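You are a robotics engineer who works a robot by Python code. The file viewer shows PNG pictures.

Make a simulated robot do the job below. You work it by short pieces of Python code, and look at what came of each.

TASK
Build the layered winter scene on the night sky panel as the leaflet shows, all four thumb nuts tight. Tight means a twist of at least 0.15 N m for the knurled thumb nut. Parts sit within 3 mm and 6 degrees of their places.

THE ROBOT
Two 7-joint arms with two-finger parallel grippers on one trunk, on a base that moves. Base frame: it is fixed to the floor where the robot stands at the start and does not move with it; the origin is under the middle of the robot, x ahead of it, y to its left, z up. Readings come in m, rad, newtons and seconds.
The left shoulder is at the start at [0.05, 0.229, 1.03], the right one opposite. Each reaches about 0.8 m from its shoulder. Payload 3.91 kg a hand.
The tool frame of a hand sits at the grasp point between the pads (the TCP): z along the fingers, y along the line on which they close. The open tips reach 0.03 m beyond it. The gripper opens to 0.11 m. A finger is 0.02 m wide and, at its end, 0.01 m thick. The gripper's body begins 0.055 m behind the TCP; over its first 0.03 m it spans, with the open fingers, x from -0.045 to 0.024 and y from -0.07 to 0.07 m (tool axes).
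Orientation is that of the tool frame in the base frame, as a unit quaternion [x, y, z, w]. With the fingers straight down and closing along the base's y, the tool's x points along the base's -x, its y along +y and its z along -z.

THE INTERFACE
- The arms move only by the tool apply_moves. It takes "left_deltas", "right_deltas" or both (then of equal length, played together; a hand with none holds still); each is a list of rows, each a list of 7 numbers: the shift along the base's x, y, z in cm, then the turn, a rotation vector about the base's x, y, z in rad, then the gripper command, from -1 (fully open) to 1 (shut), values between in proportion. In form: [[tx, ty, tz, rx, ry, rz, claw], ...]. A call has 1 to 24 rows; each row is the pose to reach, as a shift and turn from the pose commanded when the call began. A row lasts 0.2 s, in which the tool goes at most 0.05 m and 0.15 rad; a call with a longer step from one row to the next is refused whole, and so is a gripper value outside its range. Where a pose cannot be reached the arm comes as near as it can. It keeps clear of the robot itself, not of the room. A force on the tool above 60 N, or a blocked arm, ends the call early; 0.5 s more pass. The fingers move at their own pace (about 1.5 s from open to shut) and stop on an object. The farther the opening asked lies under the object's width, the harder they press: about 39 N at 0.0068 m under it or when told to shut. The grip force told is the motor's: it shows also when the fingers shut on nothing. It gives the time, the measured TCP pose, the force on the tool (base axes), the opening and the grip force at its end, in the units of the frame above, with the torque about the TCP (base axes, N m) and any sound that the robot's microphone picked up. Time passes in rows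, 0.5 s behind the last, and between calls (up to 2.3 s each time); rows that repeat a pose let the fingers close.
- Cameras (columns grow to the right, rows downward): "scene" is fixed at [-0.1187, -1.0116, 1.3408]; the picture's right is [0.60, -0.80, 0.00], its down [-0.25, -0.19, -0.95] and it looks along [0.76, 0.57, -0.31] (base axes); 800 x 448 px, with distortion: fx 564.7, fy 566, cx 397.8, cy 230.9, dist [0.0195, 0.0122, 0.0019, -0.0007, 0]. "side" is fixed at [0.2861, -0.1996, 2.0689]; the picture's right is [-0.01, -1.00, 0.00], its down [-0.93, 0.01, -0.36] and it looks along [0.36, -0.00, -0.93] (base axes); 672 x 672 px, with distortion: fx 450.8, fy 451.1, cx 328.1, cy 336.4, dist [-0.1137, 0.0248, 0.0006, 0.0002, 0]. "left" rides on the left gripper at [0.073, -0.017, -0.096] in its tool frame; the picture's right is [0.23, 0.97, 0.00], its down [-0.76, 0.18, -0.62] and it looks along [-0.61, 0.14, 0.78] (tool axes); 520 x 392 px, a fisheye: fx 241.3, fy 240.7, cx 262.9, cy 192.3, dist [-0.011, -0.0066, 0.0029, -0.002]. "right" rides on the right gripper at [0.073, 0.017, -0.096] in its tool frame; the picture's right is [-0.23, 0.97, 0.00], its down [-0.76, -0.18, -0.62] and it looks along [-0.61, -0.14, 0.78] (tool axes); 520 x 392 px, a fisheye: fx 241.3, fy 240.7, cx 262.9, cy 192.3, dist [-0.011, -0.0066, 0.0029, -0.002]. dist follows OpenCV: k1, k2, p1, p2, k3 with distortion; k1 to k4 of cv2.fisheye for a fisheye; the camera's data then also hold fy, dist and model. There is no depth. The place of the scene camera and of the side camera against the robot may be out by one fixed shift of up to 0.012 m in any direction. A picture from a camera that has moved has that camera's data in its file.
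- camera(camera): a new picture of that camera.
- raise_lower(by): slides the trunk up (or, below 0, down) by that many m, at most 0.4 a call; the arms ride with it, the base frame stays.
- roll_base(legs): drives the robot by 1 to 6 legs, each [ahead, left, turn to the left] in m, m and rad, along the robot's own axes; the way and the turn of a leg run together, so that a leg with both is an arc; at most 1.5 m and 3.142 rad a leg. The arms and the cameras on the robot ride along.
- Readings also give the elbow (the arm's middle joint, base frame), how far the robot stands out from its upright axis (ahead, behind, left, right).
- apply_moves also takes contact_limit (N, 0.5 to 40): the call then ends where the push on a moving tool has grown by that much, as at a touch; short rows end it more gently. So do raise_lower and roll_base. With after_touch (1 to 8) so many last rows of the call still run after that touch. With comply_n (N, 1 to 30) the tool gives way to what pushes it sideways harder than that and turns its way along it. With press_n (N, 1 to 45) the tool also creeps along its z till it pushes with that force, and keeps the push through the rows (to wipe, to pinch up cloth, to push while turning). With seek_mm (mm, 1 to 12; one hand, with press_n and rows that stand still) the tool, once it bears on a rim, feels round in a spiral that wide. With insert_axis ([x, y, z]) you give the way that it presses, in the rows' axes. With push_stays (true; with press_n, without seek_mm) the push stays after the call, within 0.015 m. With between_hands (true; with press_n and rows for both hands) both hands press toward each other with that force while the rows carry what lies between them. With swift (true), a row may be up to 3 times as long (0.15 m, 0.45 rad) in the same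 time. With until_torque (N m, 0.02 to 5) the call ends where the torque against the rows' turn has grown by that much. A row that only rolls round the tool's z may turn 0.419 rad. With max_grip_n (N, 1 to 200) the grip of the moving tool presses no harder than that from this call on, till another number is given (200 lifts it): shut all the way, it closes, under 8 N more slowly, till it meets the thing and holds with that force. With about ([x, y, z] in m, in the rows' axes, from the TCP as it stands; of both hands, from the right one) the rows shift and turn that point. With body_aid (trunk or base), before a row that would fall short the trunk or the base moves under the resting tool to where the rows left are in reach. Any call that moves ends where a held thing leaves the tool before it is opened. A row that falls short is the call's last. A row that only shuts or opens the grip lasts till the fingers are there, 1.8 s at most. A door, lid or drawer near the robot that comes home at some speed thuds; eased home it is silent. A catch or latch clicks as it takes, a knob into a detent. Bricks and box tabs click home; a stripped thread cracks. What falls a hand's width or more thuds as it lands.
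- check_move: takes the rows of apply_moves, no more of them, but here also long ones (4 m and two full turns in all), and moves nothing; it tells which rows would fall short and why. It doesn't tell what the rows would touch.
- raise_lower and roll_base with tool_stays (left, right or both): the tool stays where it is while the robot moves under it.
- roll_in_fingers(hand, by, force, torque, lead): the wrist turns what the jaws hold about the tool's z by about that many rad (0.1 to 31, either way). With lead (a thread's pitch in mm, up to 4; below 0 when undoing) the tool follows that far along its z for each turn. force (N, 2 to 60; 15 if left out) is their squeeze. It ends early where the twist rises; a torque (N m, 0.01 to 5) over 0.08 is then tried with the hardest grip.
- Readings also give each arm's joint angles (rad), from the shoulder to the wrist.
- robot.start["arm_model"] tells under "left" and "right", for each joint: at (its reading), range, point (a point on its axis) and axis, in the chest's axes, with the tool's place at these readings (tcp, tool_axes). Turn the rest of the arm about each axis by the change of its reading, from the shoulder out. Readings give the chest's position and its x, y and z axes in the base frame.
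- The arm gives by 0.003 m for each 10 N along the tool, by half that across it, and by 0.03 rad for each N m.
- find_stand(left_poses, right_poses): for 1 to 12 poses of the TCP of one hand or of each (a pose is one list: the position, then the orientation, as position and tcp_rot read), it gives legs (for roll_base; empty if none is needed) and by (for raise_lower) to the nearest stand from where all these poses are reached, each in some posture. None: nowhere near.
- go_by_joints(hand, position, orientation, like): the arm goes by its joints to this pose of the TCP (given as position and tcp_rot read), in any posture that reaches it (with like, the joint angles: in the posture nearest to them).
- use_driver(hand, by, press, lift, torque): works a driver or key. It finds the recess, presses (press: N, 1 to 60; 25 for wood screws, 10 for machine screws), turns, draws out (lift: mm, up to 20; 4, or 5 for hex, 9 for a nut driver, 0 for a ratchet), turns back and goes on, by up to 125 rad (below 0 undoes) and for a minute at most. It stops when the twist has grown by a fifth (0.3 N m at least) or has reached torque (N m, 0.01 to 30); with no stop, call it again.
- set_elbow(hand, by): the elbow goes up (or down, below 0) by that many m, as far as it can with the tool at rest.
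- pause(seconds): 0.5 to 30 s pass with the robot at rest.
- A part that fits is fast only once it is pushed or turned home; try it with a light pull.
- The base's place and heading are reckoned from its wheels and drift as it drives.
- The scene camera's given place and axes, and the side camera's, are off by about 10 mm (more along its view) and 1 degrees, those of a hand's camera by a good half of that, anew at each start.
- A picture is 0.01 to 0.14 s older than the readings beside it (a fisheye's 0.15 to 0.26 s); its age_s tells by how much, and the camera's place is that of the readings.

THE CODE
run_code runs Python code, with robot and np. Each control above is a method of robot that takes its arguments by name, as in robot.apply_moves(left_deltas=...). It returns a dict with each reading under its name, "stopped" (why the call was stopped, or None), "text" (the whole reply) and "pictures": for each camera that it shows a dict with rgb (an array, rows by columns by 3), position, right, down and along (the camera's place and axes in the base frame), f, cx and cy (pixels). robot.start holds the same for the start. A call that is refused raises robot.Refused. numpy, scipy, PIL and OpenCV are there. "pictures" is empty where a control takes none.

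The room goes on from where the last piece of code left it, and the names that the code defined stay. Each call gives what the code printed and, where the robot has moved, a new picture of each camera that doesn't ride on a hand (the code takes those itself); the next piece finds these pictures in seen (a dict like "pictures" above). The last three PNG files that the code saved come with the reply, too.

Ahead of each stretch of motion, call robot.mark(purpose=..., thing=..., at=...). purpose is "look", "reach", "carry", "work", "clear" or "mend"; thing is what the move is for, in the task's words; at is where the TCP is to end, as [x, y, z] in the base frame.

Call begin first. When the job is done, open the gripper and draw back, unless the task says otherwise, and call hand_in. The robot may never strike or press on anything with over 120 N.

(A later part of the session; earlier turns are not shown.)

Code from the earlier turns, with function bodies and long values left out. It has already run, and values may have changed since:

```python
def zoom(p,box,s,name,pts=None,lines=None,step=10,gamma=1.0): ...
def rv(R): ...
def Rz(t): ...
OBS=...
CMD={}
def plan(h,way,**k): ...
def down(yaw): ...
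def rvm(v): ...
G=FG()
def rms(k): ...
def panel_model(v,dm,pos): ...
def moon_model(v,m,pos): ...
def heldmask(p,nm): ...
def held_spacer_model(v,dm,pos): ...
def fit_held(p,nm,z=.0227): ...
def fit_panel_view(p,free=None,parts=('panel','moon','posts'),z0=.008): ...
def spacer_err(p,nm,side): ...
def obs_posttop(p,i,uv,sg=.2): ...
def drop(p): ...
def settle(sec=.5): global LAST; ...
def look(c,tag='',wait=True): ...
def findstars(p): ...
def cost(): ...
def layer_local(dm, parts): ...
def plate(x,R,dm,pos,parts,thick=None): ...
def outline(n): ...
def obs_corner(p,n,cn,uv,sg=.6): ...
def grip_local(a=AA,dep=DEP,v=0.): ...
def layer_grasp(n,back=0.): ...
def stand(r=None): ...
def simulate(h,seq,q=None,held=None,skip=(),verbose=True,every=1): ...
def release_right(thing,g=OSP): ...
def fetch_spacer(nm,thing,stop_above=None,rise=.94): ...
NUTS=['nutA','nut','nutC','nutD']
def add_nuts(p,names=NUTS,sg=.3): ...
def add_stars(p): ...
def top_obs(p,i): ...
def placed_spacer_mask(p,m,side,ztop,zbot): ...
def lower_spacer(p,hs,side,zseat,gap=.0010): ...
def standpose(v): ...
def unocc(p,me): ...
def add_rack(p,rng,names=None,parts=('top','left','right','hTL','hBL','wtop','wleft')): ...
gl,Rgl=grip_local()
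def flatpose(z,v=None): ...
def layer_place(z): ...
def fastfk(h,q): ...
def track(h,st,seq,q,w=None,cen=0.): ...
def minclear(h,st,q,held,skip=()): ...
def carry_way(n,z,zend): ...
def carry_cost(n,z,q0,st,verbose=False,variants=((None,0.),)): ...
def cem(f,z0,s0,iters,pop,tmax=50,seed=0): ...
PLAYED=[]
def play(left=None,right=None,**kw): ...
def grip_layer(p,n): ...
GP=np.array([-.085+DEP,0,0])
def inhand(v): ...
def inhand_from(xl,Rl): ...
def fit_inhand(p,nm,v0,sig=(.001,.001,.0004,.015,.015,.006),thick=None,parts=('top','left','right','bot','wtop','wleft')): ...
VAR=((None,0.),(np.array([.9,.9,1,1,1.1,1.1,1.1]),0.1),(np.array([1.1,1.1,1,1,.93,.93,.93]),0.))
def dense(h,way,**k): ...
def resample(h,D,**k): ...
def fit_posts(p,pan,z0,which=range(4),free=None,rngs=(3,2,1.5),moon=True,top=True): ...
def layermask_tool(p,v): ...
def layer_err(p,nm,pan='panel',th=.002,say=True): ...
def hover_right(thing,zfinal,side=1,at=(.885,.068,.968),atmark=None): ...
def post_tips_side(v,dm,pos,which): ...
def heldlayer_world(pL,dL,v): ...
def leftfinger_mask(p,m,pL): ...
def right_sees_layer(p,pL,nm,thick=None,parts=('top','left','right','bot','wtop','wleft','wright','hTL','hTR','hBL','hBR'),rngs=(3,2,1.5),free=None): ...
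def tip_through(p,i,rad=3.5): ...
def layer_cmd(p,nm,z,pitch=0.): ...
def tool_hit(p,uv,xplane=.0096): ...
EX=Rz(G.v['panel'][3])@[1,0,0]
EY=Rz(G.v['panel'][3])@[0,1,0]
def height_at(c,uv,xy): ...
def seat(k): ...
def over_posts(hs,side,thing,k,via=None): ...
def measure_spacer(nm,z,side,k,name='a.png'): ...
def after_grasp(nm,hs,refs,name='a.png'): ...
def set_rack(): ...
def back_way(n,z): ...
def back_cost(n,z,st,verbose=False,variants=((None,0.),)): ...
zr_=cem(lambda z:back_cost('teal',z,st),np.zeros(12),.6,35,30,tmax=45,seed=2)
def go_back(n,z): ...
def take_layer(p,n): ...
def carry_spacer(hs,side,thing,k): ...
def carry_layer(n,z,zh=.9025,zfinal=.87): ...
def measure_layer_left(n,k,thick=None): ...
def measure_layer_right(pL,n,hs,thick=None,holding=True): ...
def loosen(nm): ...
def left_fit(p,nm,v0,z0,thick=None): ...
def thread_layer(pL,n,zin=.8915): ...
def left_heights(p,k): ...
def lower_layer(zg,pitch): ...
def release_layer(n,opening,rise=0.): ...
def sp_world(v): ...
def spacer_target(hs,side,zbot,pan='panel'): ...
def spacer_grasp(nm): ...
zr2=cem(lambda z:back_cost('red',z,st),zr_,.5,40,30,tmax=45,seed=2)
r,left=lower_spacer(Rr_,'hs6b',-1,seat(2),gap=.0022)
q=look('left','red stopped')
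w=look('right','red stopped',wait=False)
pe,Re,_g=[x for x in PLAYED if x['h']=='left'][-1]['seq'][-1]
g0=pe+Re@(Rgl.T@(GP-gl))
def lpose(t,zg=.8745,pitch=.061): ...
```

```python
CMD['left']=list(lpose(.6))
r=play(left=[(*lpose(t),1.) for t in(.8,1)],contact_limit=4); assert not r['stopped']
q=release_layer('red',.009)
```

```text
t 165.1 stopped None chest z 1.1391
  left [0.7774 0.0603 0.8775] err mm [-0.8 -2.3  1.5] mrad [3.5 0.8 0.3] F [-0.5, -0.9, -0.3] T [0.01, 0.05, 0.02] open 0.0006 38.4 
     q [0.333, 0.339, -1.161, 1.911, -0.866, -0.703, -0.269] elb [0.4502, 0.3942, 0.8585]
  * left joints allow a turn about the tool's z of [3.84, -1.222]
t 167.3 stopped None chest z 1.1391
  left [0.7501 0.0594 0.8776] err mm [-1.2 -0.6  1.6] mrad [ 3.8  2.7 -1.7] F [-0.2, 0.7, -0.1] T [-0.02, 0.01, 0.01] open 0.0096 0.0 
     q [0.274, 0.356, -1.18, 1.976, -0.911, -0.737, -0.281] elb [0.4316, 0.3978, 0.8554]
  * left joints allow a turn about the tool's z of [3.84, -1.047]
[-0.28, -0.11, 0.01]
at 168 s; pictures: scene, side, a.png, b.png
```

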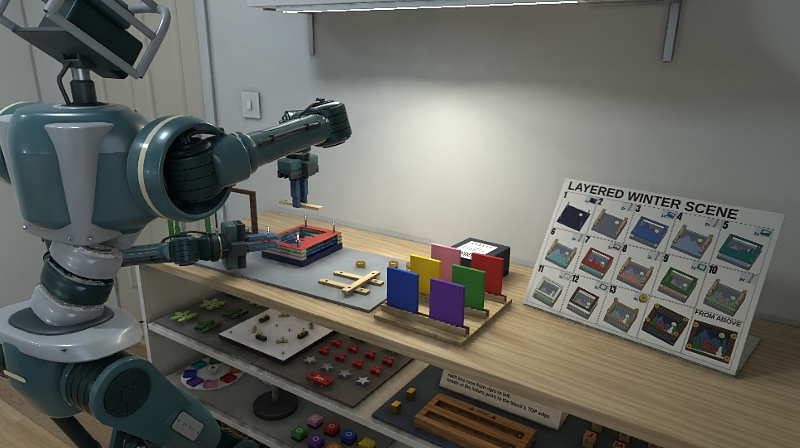

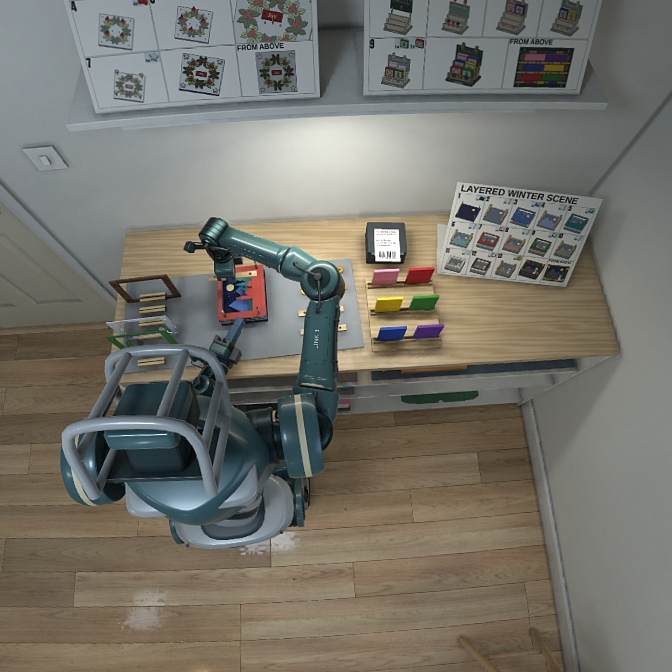

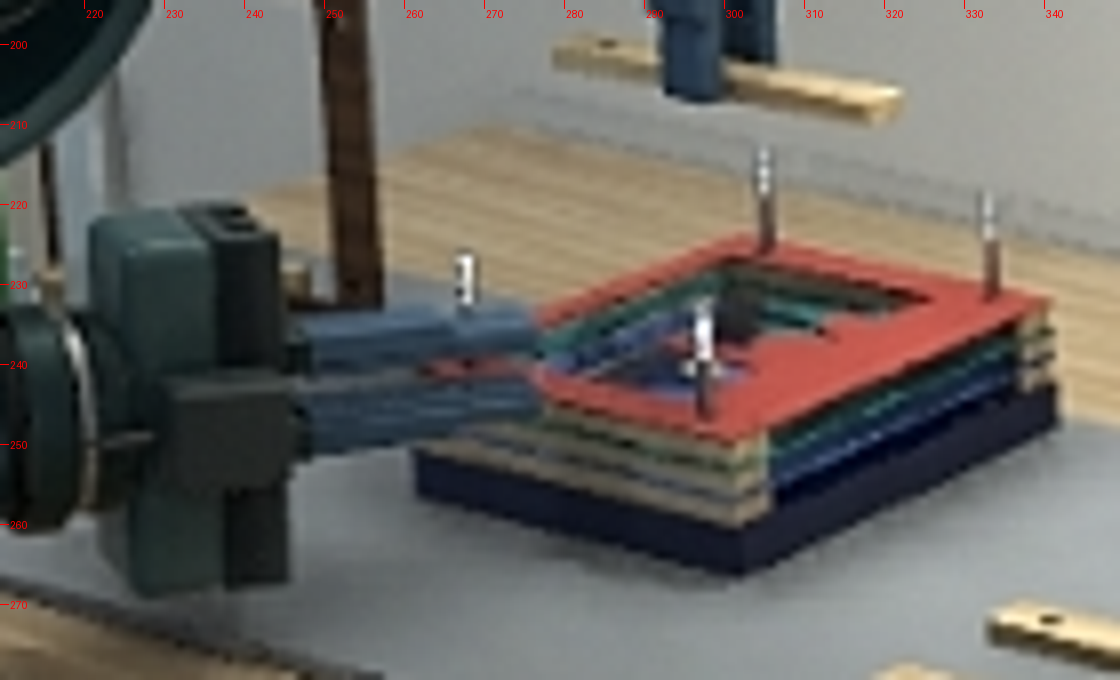

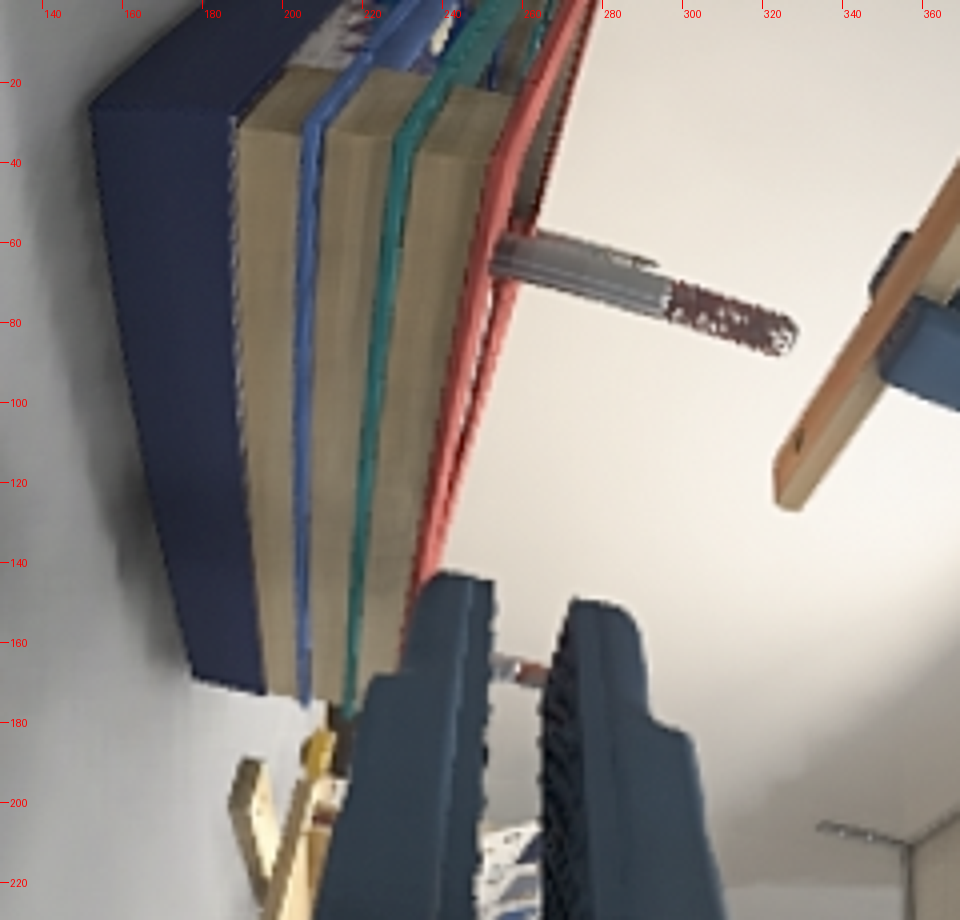

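```python
over_posts('hs7o',1,'seventh spacer onto the far posts',3)
Rr_=measure_spacer('hs7b',G.v['hs7o'][2],1,3)
```

```text
t 169.2 stopped None chest z 1.1391
  right [0.9493 0.0659 0.9323] err mm [-2.3  0.1  0.6] mrad [ 7.4 -6.7 -4. ] F [0.4, -0.2, 0.4] T [-0.01, -0.01, -0.01] open 0.017 39.1 
     q [1.642, 0.147, -1.817, 0.859, -1.36, 1.433, -0.838] elb [0.7314, -0.1409, 1.1575]
  * right joints allow a turn about the tool's z of [3.84, -2.094]
hs7b [-0.0015 -0.0001  0.0241  0.      0.0002] [0.1 0.1 0.4 2.3 3.9] (28, 0.7)
[('hs7b', (28, 0.7)), ('posts', (38, 1.01))] tool-cmd mm [-0.47  0.09  0.84]
stars 18 sd [0.17 0.16 0.31 1.05 1.1  0.81] posts (38, 1.13)
hole-post mm [[-1.13, 0.22, 5.94], [-1.06, 0.22, 5.4]]
pred tip [[232.5065  75.0538]]
at 170 s; pictures: scene, side, a.png
```

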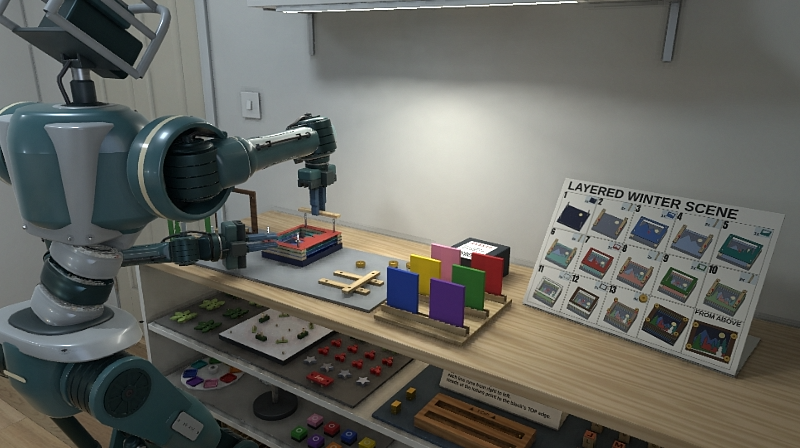

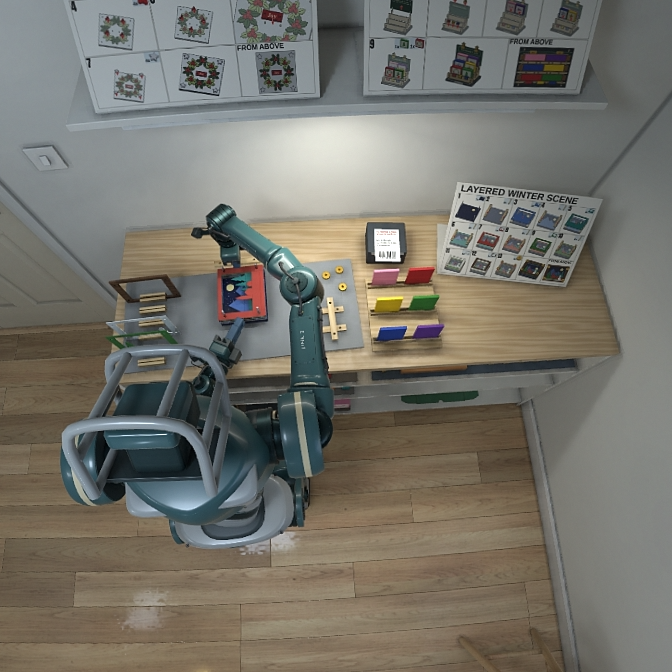

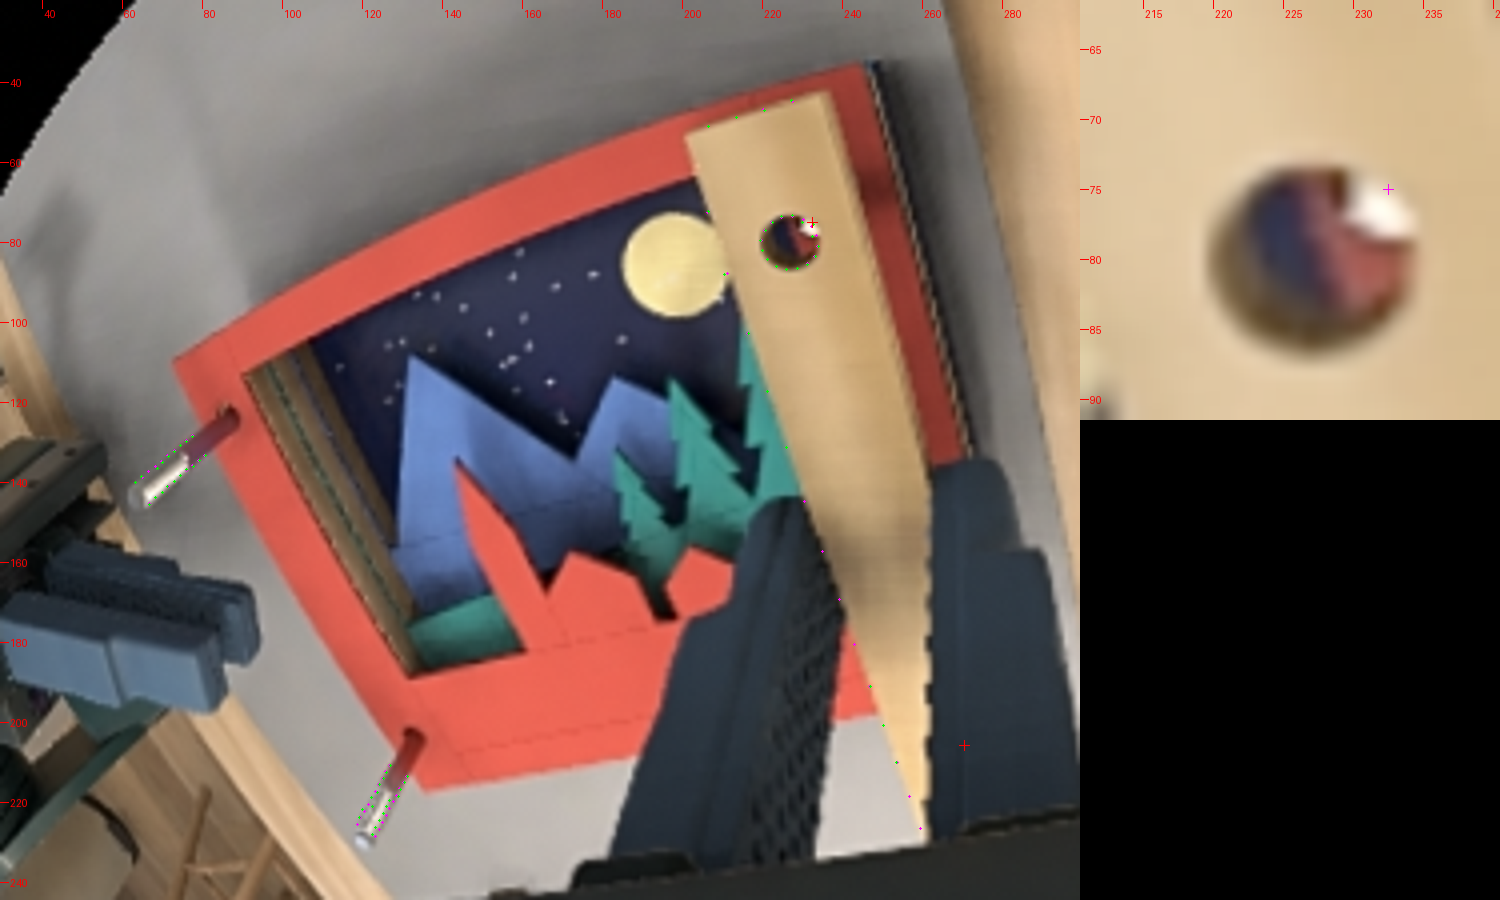

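```python
r,left=lower_spacer(Rr_,'hs7b',1,seat(3),gap=.0022); assert left<.003
release_right('seventh spacer'); fetch_spacer('s8','eighth spacer'); Rs8=after_grasp('s8','hs8',['s9','s10'])
print(CMD['right'][0])
```

```text
t 172.0 stopped None chest z 1.1391
  right [0.9522 0.0668 0.8905] err mm [-0.6  1.   0. ] mrad [12.8 -6.3 -0.4] F [-0.4, 0.1, 0.4] T [0.01, 0.01, 0.02] open 0.017 39.0 
     q [1.571, 0.127, -1.834, 0.817, -1.388, 1.372, -0.855] elb [0.7301, -0.1348, 1.1351]
  * right joints allow a turn about the tool's z of [3.84, -2.094]
left to go mm 0.0
t 173.0 stopped None chest z 1.1391
  right [0.952  0.0661 0.8922] err mm [-0.8  0.3  1.7] mrad [ 5.4  0.4 -0.4] F [0.5, 0.2, -1.5] T [-0.01, 0.03, -0.01] open 0.0335 0.0 
     q [1.569, 0.119, -1.833, 0.799, -1.382, 1.384, -0.864] elb [0.7316, -0.1328, 1.1352]
  * left_mean force [-0.02, -0.09, -0.05]
  * right_mean force [-0.04, -0.15, -0.06]
  * right joints allow a turn about the tool's z of [3.84, -2.094]
t 177.9 stopped None chest z 1.1433
  right [ 0.8011 -0.2139  0.8476] err mm [-1.  -0.3  0.7] mrad [-2.3  5.9 -5.6] F [-0.1, -0.2, -0.6] T [0.01, 0.01, -0.03] open 0.0167 38.5 
     q [1.58, 1.162, -1.927, 1.864, -1.667, 1.241, -2.389] elb [0.5995, -0.4164, 1.1358]
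  * left_mean force [-0.12, 0.29, 0.23]
  * right_mean force [-0.05, -0.08, -0.11]
  * right joints allow a turn about the tool's z of [5.411, -0.524]
in tool [-0.0019  0.0006  0.0239] tool-cmd [-0.0017 -0.0008  0.0001] 0.0166 38.8
hs8 [-0.0021  0.0002  0.024  -0.0005 -0.0002] [0.1 0.1 0.4 2.4 3.9] (26, 0.44)
[ 0.8021 -0.2136  0.8469]
at 178 s; pictures: scene, side, a.png
```

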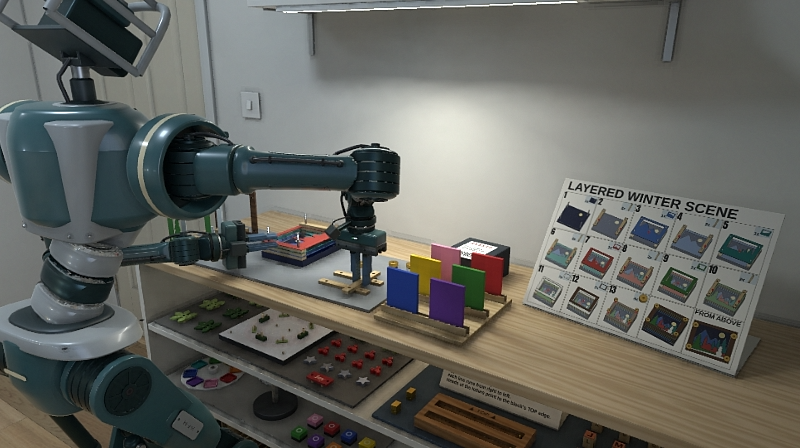

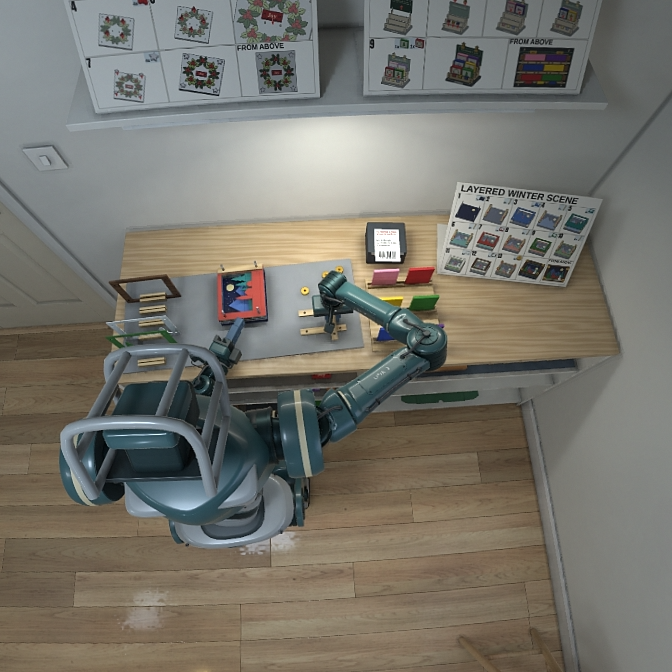

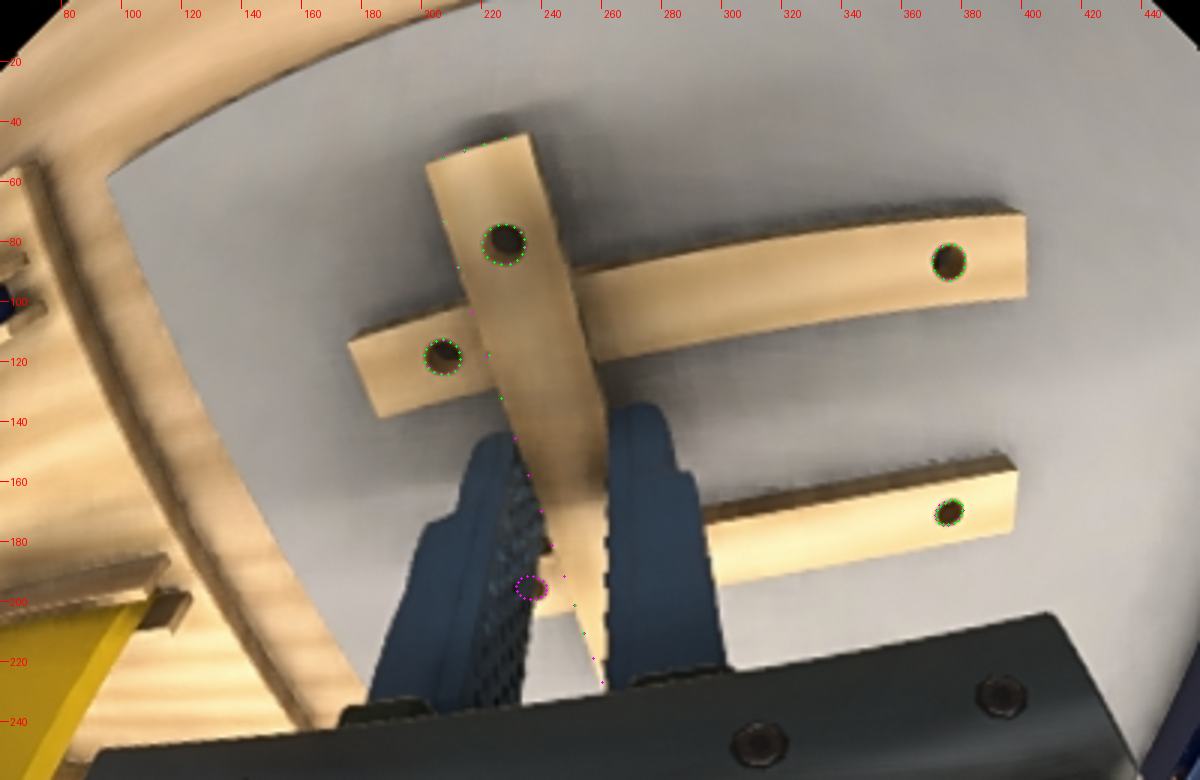

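```python
OBS['rhand']=(np.array([.80,-.20,1.0]),Rz(.11),np.array([.07,.08,.15]))
st=stand()
print(back_cost('green',zr_,st,True),back_cost('green',zr2,st,True))
zg_=cem(lambda z:back_cost('green',z,st),zr_,.5,40,30,tmax=45)
back_cost('green',zg_,st,True,VAR)
_=simulate('left',plan('left',back_way('green',zg_)),every=2)
```

```text
rows 22 L 0.672 rot 2.15 clear 0.021 marg 0.25 elbow [0.391 0.597 1.083] dq 0.23 [ 0.78  1.32 -1.04  1.47 -0.63  1.36 -1.77]
rows 22 L 0.643 rot 2.14 clear 0.021 marg 0.08 elbow [0.395 0.599 1.097] dq 0.24 [ 0.97  1.34 -1.29  1.47 -0.56  1.33 -1.81]
7.3017948978400185 8.26252714612727
iters 40 best 6.465139794787949 sg 0.042106620399676074
rows 22 L 0.647 rot 2.14 clear 0.032 marg 0.2 elbow [0.394 0.599 1.095] dq 0.21 [ 0.94  1.34 -1.25  1.47 -0.57  1.34 -1.8 ]
rows 22 L 0.647 rot 2.14 clear 0.032 marg 0.2 elbow [0.397 0.6   1.105] dq 0.21 [ 1.09  1.34 -1.44  1.47 -0.52  1.32 -1.84]
rows 22 L 0.647 rot 2.14 clear 0.032 marg 0.2 elbow [0.391 0.598 1.086] dq 0.21 [ 0.82  1.32 -1.09  1.47 -0.61  1.36 -1.78]
0 [0.754 0.06  0.894] [ 0.3   0.36 -1.18  2.   -0.86 -0.76 -0.32] 0.0 [0.44 0.4  0.86] [(0.01, 'fing', 'panel'), (0.019, 'body', 'table')]
2 [0.764 0.06  0.968] [ 0.46  0.35 -1.16  2.15 -0.59 -0.89 -0.53] 0.0 [0.48 0.4  0.88] [(0.029, 'cam', 'rack'), (0.047, 'fore', 'torso')]
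4 [0.773 0.057 1.031] [ 0.69  0.42 -1.18  2.21 -0.35 -0.83 -0.69] 0.0 [0.53 0.43 0.92] [(0.061, 'cam', 'rack'), (0.063, 'elbow', 'table')]
6 [0.768 0.103 1.059] [ 0.86  0.7  -1.18  2.29 -0.15 -0.6  -0.78] 0.0 [0.53 0.5  0.99] [(0.053, 'body', 'rack'), (0.07, 'wrist', 'rack')]
8 [0.755 0.18  1.063] [ 0.96  1.06 -1.21  2.31 -0.06 -0.2  -0.84] 0.0 [0.46 0.57 1.05] [(0.035, 'body', 'rack'), (0.068, 'wrist', 'rack')]
10 [0.741 0.257 1.063] [ 1.03  1.34 -1.25  2.22 -0.07  0.22 -0.88] 0.0 [0.4 0.6 1.1] [(0.035, 'body', 'rack'), (0.071, 'wrist', 'rack')]
12 [0.727 0.335 1.061] [ 1.06  1.49 -1.24  2.06 -0.13  0.63 -0.95] 0.0 [0.36 0.6  1.13] [(0.041, 'body', 'rack'), (0.085, 'wrist', 'rack')]
14 [0.715 0.402 1.053] [ 1.08  1.53 -1.22  1.84 -0.22  0.99 -1.09] 0.0 [0.35 0.6  1.13] [(0.084, 'body', 'rack'), (0.085, 'fing', 'rack')]
16 [0.706 0.437 1.035] [ 1.09  1.5  -1.22  1.69 -0.32  1.21 -1.27] 0.0 [0.36 0.6  1.13] [(0.068, 'fing', 'rack'), (0.111, 'body', 'rack')]
18 [0.702 0.448 1.01 ] [ 1.09  1.45 -1.22  1.6  -0.44  1.33 -1.46] 0.0 [0.37 0.6  1.12] [(0.048, 'fing', 'rack'), (0.116, 'body', 'rack')]
20 [0.698 0.455 0.964] [ 1.05  1.39 -1.24  1.54 -0.56  1.38 -1.68] 0.0 [0.38 0.6  1.11] [(0.021, 'fing', 'rack'), (0.105, 'body', 'rack')]
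22 [0.698 0.455 0.911] [ 0.97  1.34 -1.29  1.47 -0.56  1.33 -1.81] 0.0 [0.39 0.6  1.1 ] [(0.021, 'fing', 'rack'), (0.084, 'fing', 'table')]
at 178 s; pictures: none, as the robot has not moved
```

```python
Lp=go_back('green',zg_)
import shutil; shutil.copy('a.png','c.png')
carry_spacer('hs8',-1,'eighth spacer onto the near posts',3)
Rr_=measure_spacer('hs8b',G.v['hs8'][2],-1,3,'b.png')
```

```text
model [ 0.94  1.34 -1.25  1.47 -0.57  1.34 -1.8 ] 23
t 183.5 stopped None chest z 1.1416
  left [0.697  0.4541 0.9123] err mm [-0.7 -1.2  1.3] mrad [ 0.9 -6.2  3.1] F [-0.2, 0.2, 1.0] T [0.02, -0.02, 0.0] open 0.0233 0.0 
     q [0.958, 1.349, -1.271, 1.491, -0.564, 1.328, -1.805] elb [0.3924, 0.602, 1.0987]
  * left joints allow a turn about the tool's z of [1.222, -4.887]
[('Lgreen', (22, 0.38)), ('Lwhite', (14, 0.98)), ('Lbrown', (53, 0.67))] [ 0.7129  0.3218  0.8074  0.1083 -0.0062] [0.08 0.18 0.2  1.05 0.84 0.88]
edge middle in tool [-0.0062 -0.0006  0.0592] normal [ 0.0045  1.     -0.0047] tool-cmd [-0.0009 -0.0006  0.0003]
t 187.6 stopped None chest z 1.1419
  right [0.7999 0.0519 0.9313] err mm [-2.2  0.3 -0.2] mrad [ 8.5  0.4 -1.3] F [0.7, -0.7, 0.1] T [-0.01, -0.01, 0.02] open 0.0166 39.9 
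     q [1.714, 0.445, -1.81, 1.705, -1.464, 1.374, -0.293] elb [0.72, -0.2321, 1.1786]
  * right joints allow a turn about the tool's z of [3.316, -2.618]
hs8b [-0.0022  0.0001  0.0241 -0.0001 -0.0005] [0.1 0.1 0.4 2.3 3.9] (28, 0.41)
[('hs8b', (28, 0.41)), ('posts', (40, 0.34))] tool-cmd mm [-1.6   0.17  0.06]
stars 19 sd [0.12 0.13 0.22 1.05 1.13 0.63] posts (40, 0.36)
hole-post mm [[-1.4, 0.23, 5.79], [-1.48, 0.22, 5.36]]
pred tip [[233.614  75.97 ]]
at 188 s; pictures: scene, side, a.png, c.png, b.png
```

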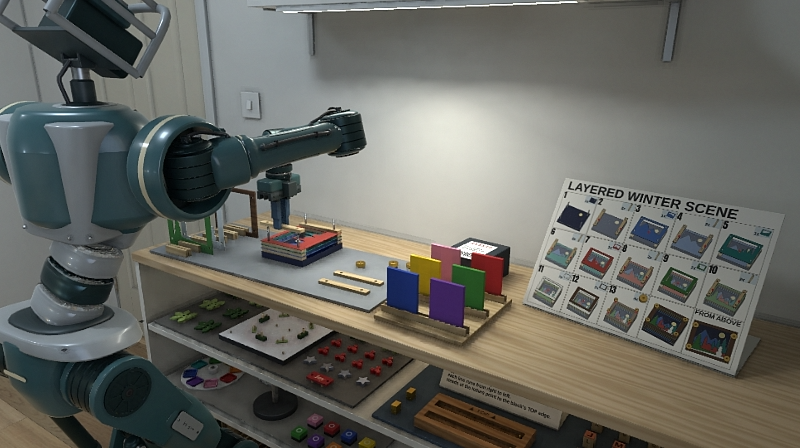

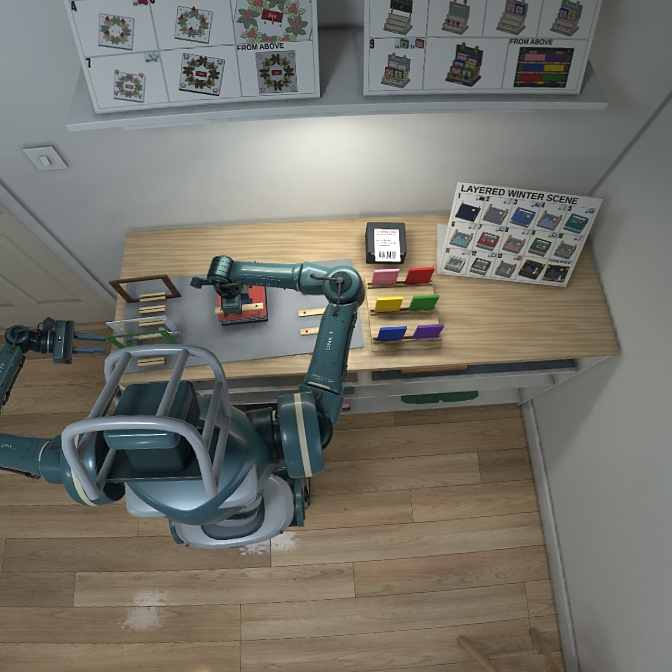

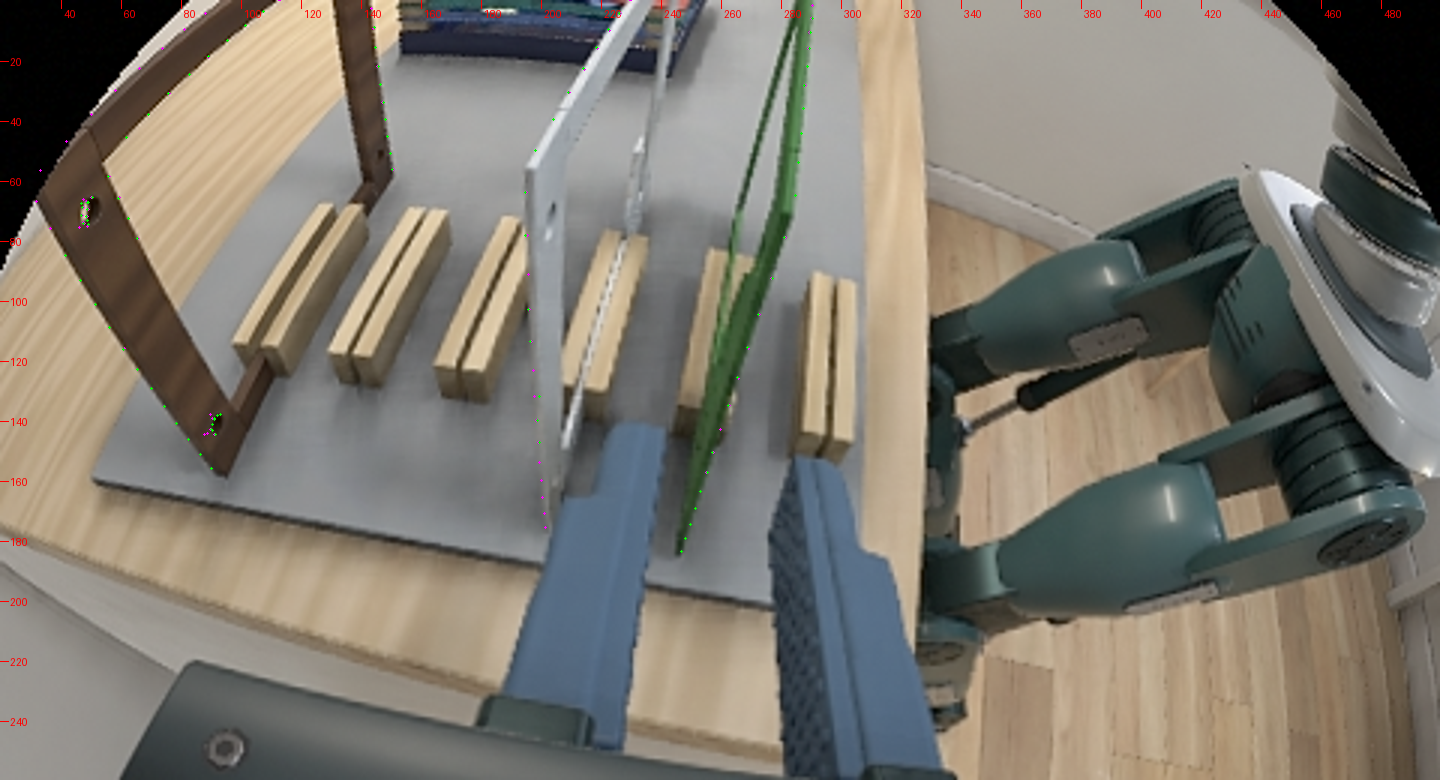

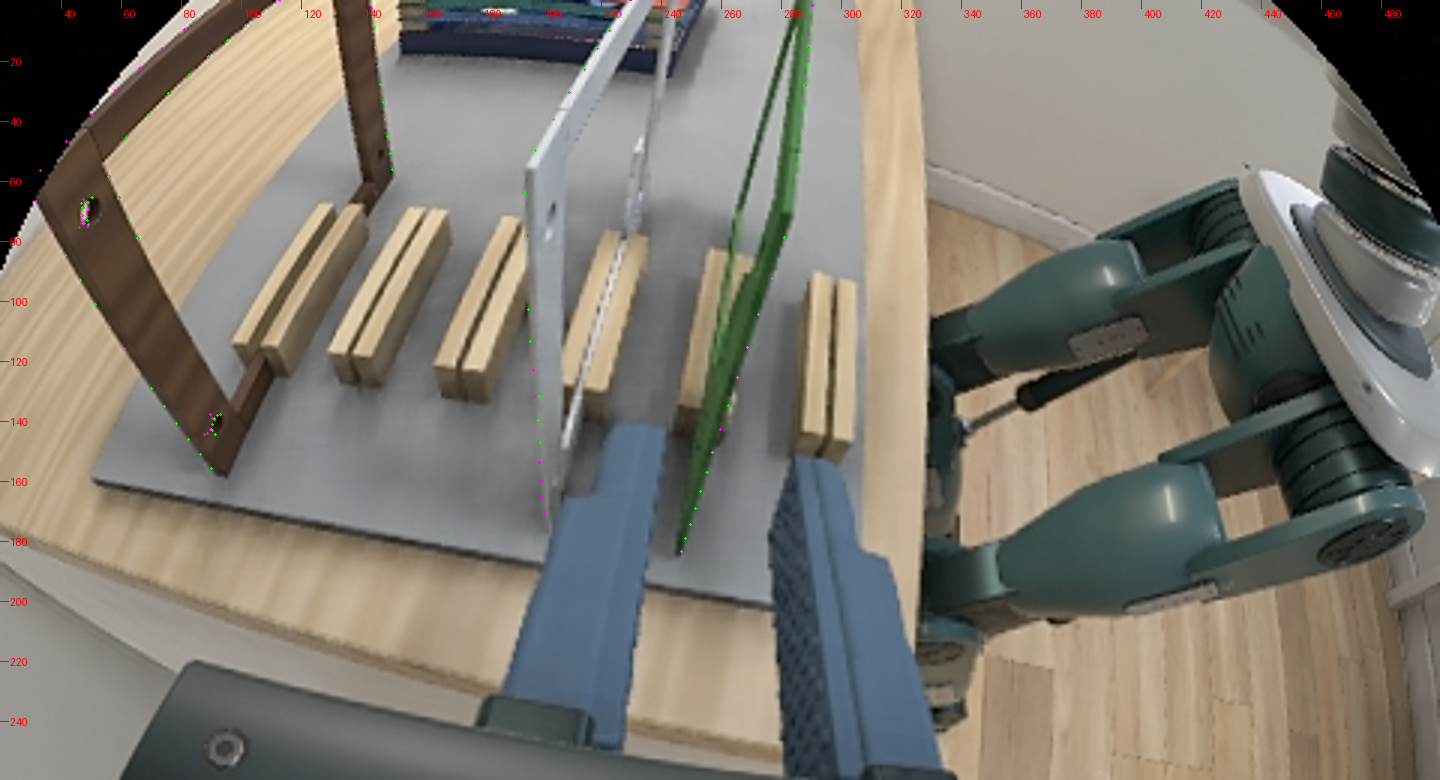

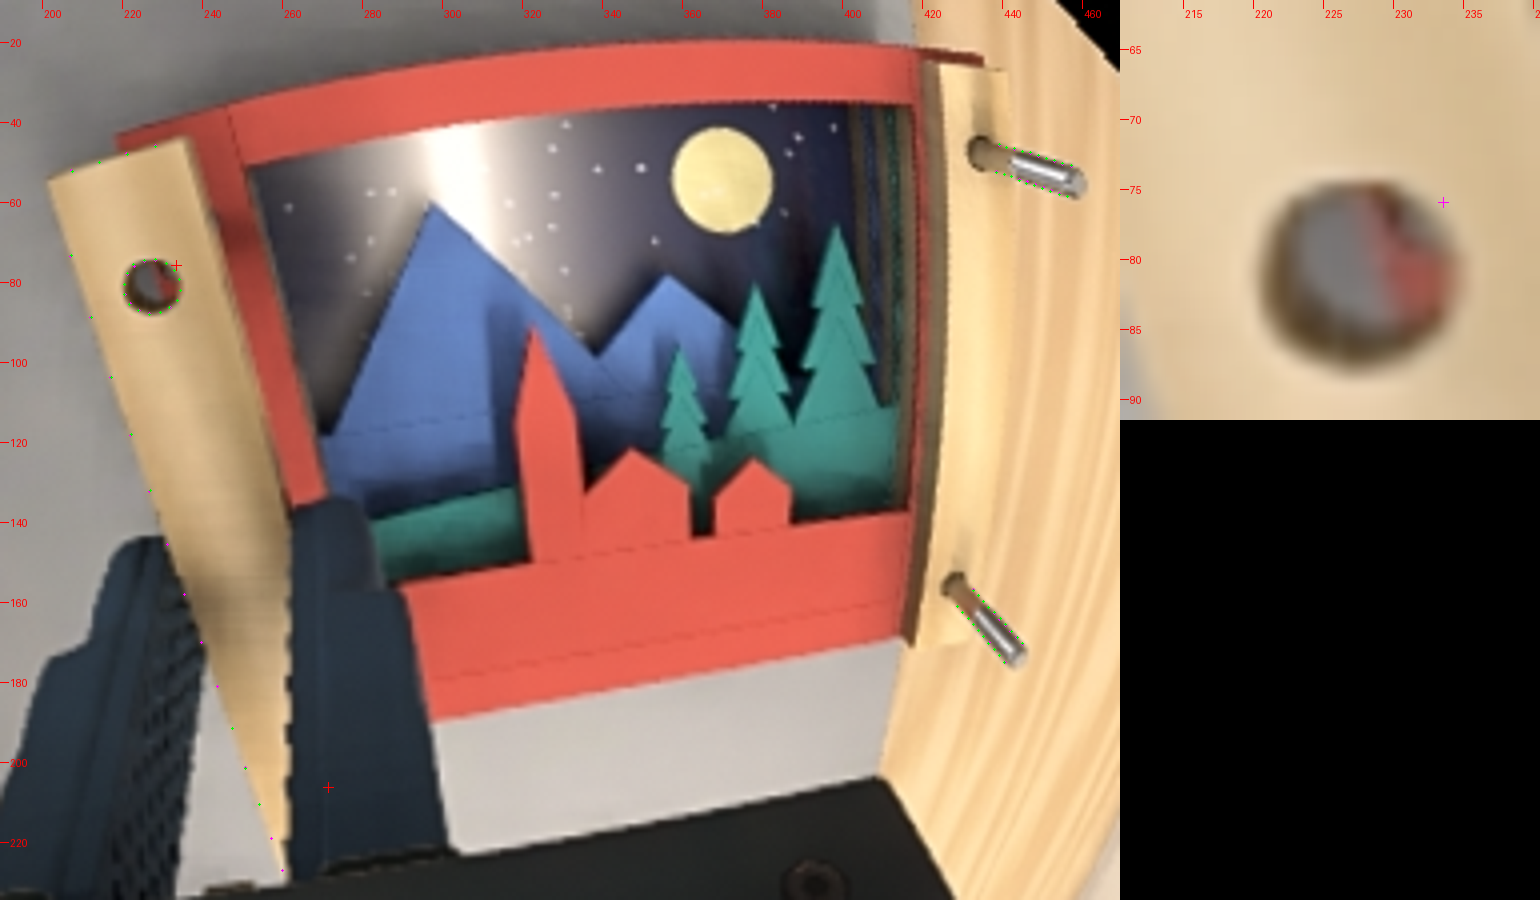

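```python
for s in ['s7','s8','s9','s10']: print(s,G.v[s],spacer_grasp(s)[0])
print(G.v['panel'],G.v['pdim'],[ (n,G.v[n],G.sd.get(n)) for n in NUTS])
```

```text
s7 [ 0.7957 -0.154   0.8228 -3.0338] [ 0.7957 -0.154   0.8466]
s8 [ 0.8021 -0.2136  0.8231 -3.0339] [ 0.8021 -0.2136  0.8469]
s9 [ 0.7691 -0.1871  0.8149  1.6781] [ 0.7691 -0.1871  0.8387]
s10 [ 0.8287 -0.1806  0.8149  1.6789] [ 0.8287 -0.1806  0.8387]
[0.8771 0.0569 0.8273 0.0981] [0.1689 0.1395 0.0677 0.0028 0.0023] [('nutA', array([ 0.8961, -0.1313,  0.8198]), None), ('nut', array([ 0.9486, -0.1962,  0.8208]), None), ('nutC', array([ 0.9083, -0.2472,  0.8201]), None), ('nutD', array([ 0.9673, -0.2376,  0.821 ]), None)]
at 188 s; pictures: none, as the robot has not moved
```

```python
def spacer_grasp(nm):
    v=G.v[nm]; return v[:3]+[0,0,.0238+(.0012 if nm in('s9','s10') else 0)],down(v[3])
print(spacer_grasp('s9')[1].round(2),CMD['right'][1].round(2))
r,left=lower_spacer(Rr_,'hs8b',-1,seat(3),gap=.0022); assert left<.003
release_right('eighth spacer'); fetch_spacer('s9','ninth spacer'); Rs9=after_grasp('s9','hs9',['s10'])
print(CMD['right'][0])
```

```text
[[-0.11  0.99 -0.  ]
 [ 0.99  0.11 -0.  ]
 [ 0.   -0.   -1.  ]] [[-0.1  1.   0. ]
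 [ 1.   0.1  0. ]
 [ 0.   0.  -1. ]]
t 190.4 stopped None chest z 1.1385
  right [0.8021 0.0518 0.8915] err mm [-1.4  0.3  1.1] mrad [ 9.2 -1.3 -2.2] F [-0.2, 0.8, -0.1] T [-0.01, -0.06, -0.03] open 0.0166 38.7 
     q [1.667, 0.428, -1.873, 1.682, -1.51, 1.295, -0.297] elb [0.7275, -0.2283, 1.1596]
  * right joints allow a turn about the tool's z of [3.316, -2.618]
left to go mm 0.0
t 190.9 stopped None chest z 1.1385
  right [0.8019 0.0518 0.8913] err mm [-1.6  0.3  0.9] mrad [ 5.2 -5.8 -0.9] F [0.6, 0.4, 0.0] T [-0.04, -0.03, -0.01] open 0.0339 0.1 
     q [1.669, 0.426, -1.874, 1.684, -1.513, 1.297, -0.291] elb [0.7257, -0.2279, 1.1618]
  * left_mean force [0.21, -0.27, -0.32]
  * right_mean force [-0.1, -0.09, 0.13]
  * right joints allow a turn about the tool's z of [3.316, -2.618]
t 194.7 stopped None chest z 1.1399
  right [ 0.7677 -0.1876  0.8398] err mm [-1.4 -0.5 -0.1] mrad [ 4.6 -6.8  0.3] F [-0.4, 0.4, 0.4] T [-0.02, 0.03, -0.01] open 0.017 39.5 
     q [1.614, 1.164, -1.998, 2.011, -1.73, 1.208, -0.665] elb [0.6017, -0.4163, 1.1361]
  * left_mean force [0.07, 0.07, -0.15]
  * right_mean force [-0.05, -0.37, 0.13]
  * right joints allow a turn about the tool's z of [3.665, -2.269]
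in tool [0.0002 0.0016 0.0254] tool-cmd [-0.0018 -0.0005  0.0004] 0.017 38.8
hs9 [ 0.0002  0.      0.0255  0.0018 -0.0009] [0.1 0.1 0.4 2.1 3.9] (29, 0.33)
[ 0.7691 -0.1871  0.8399]
at 195 s; pictures: scene, side, a.png
```

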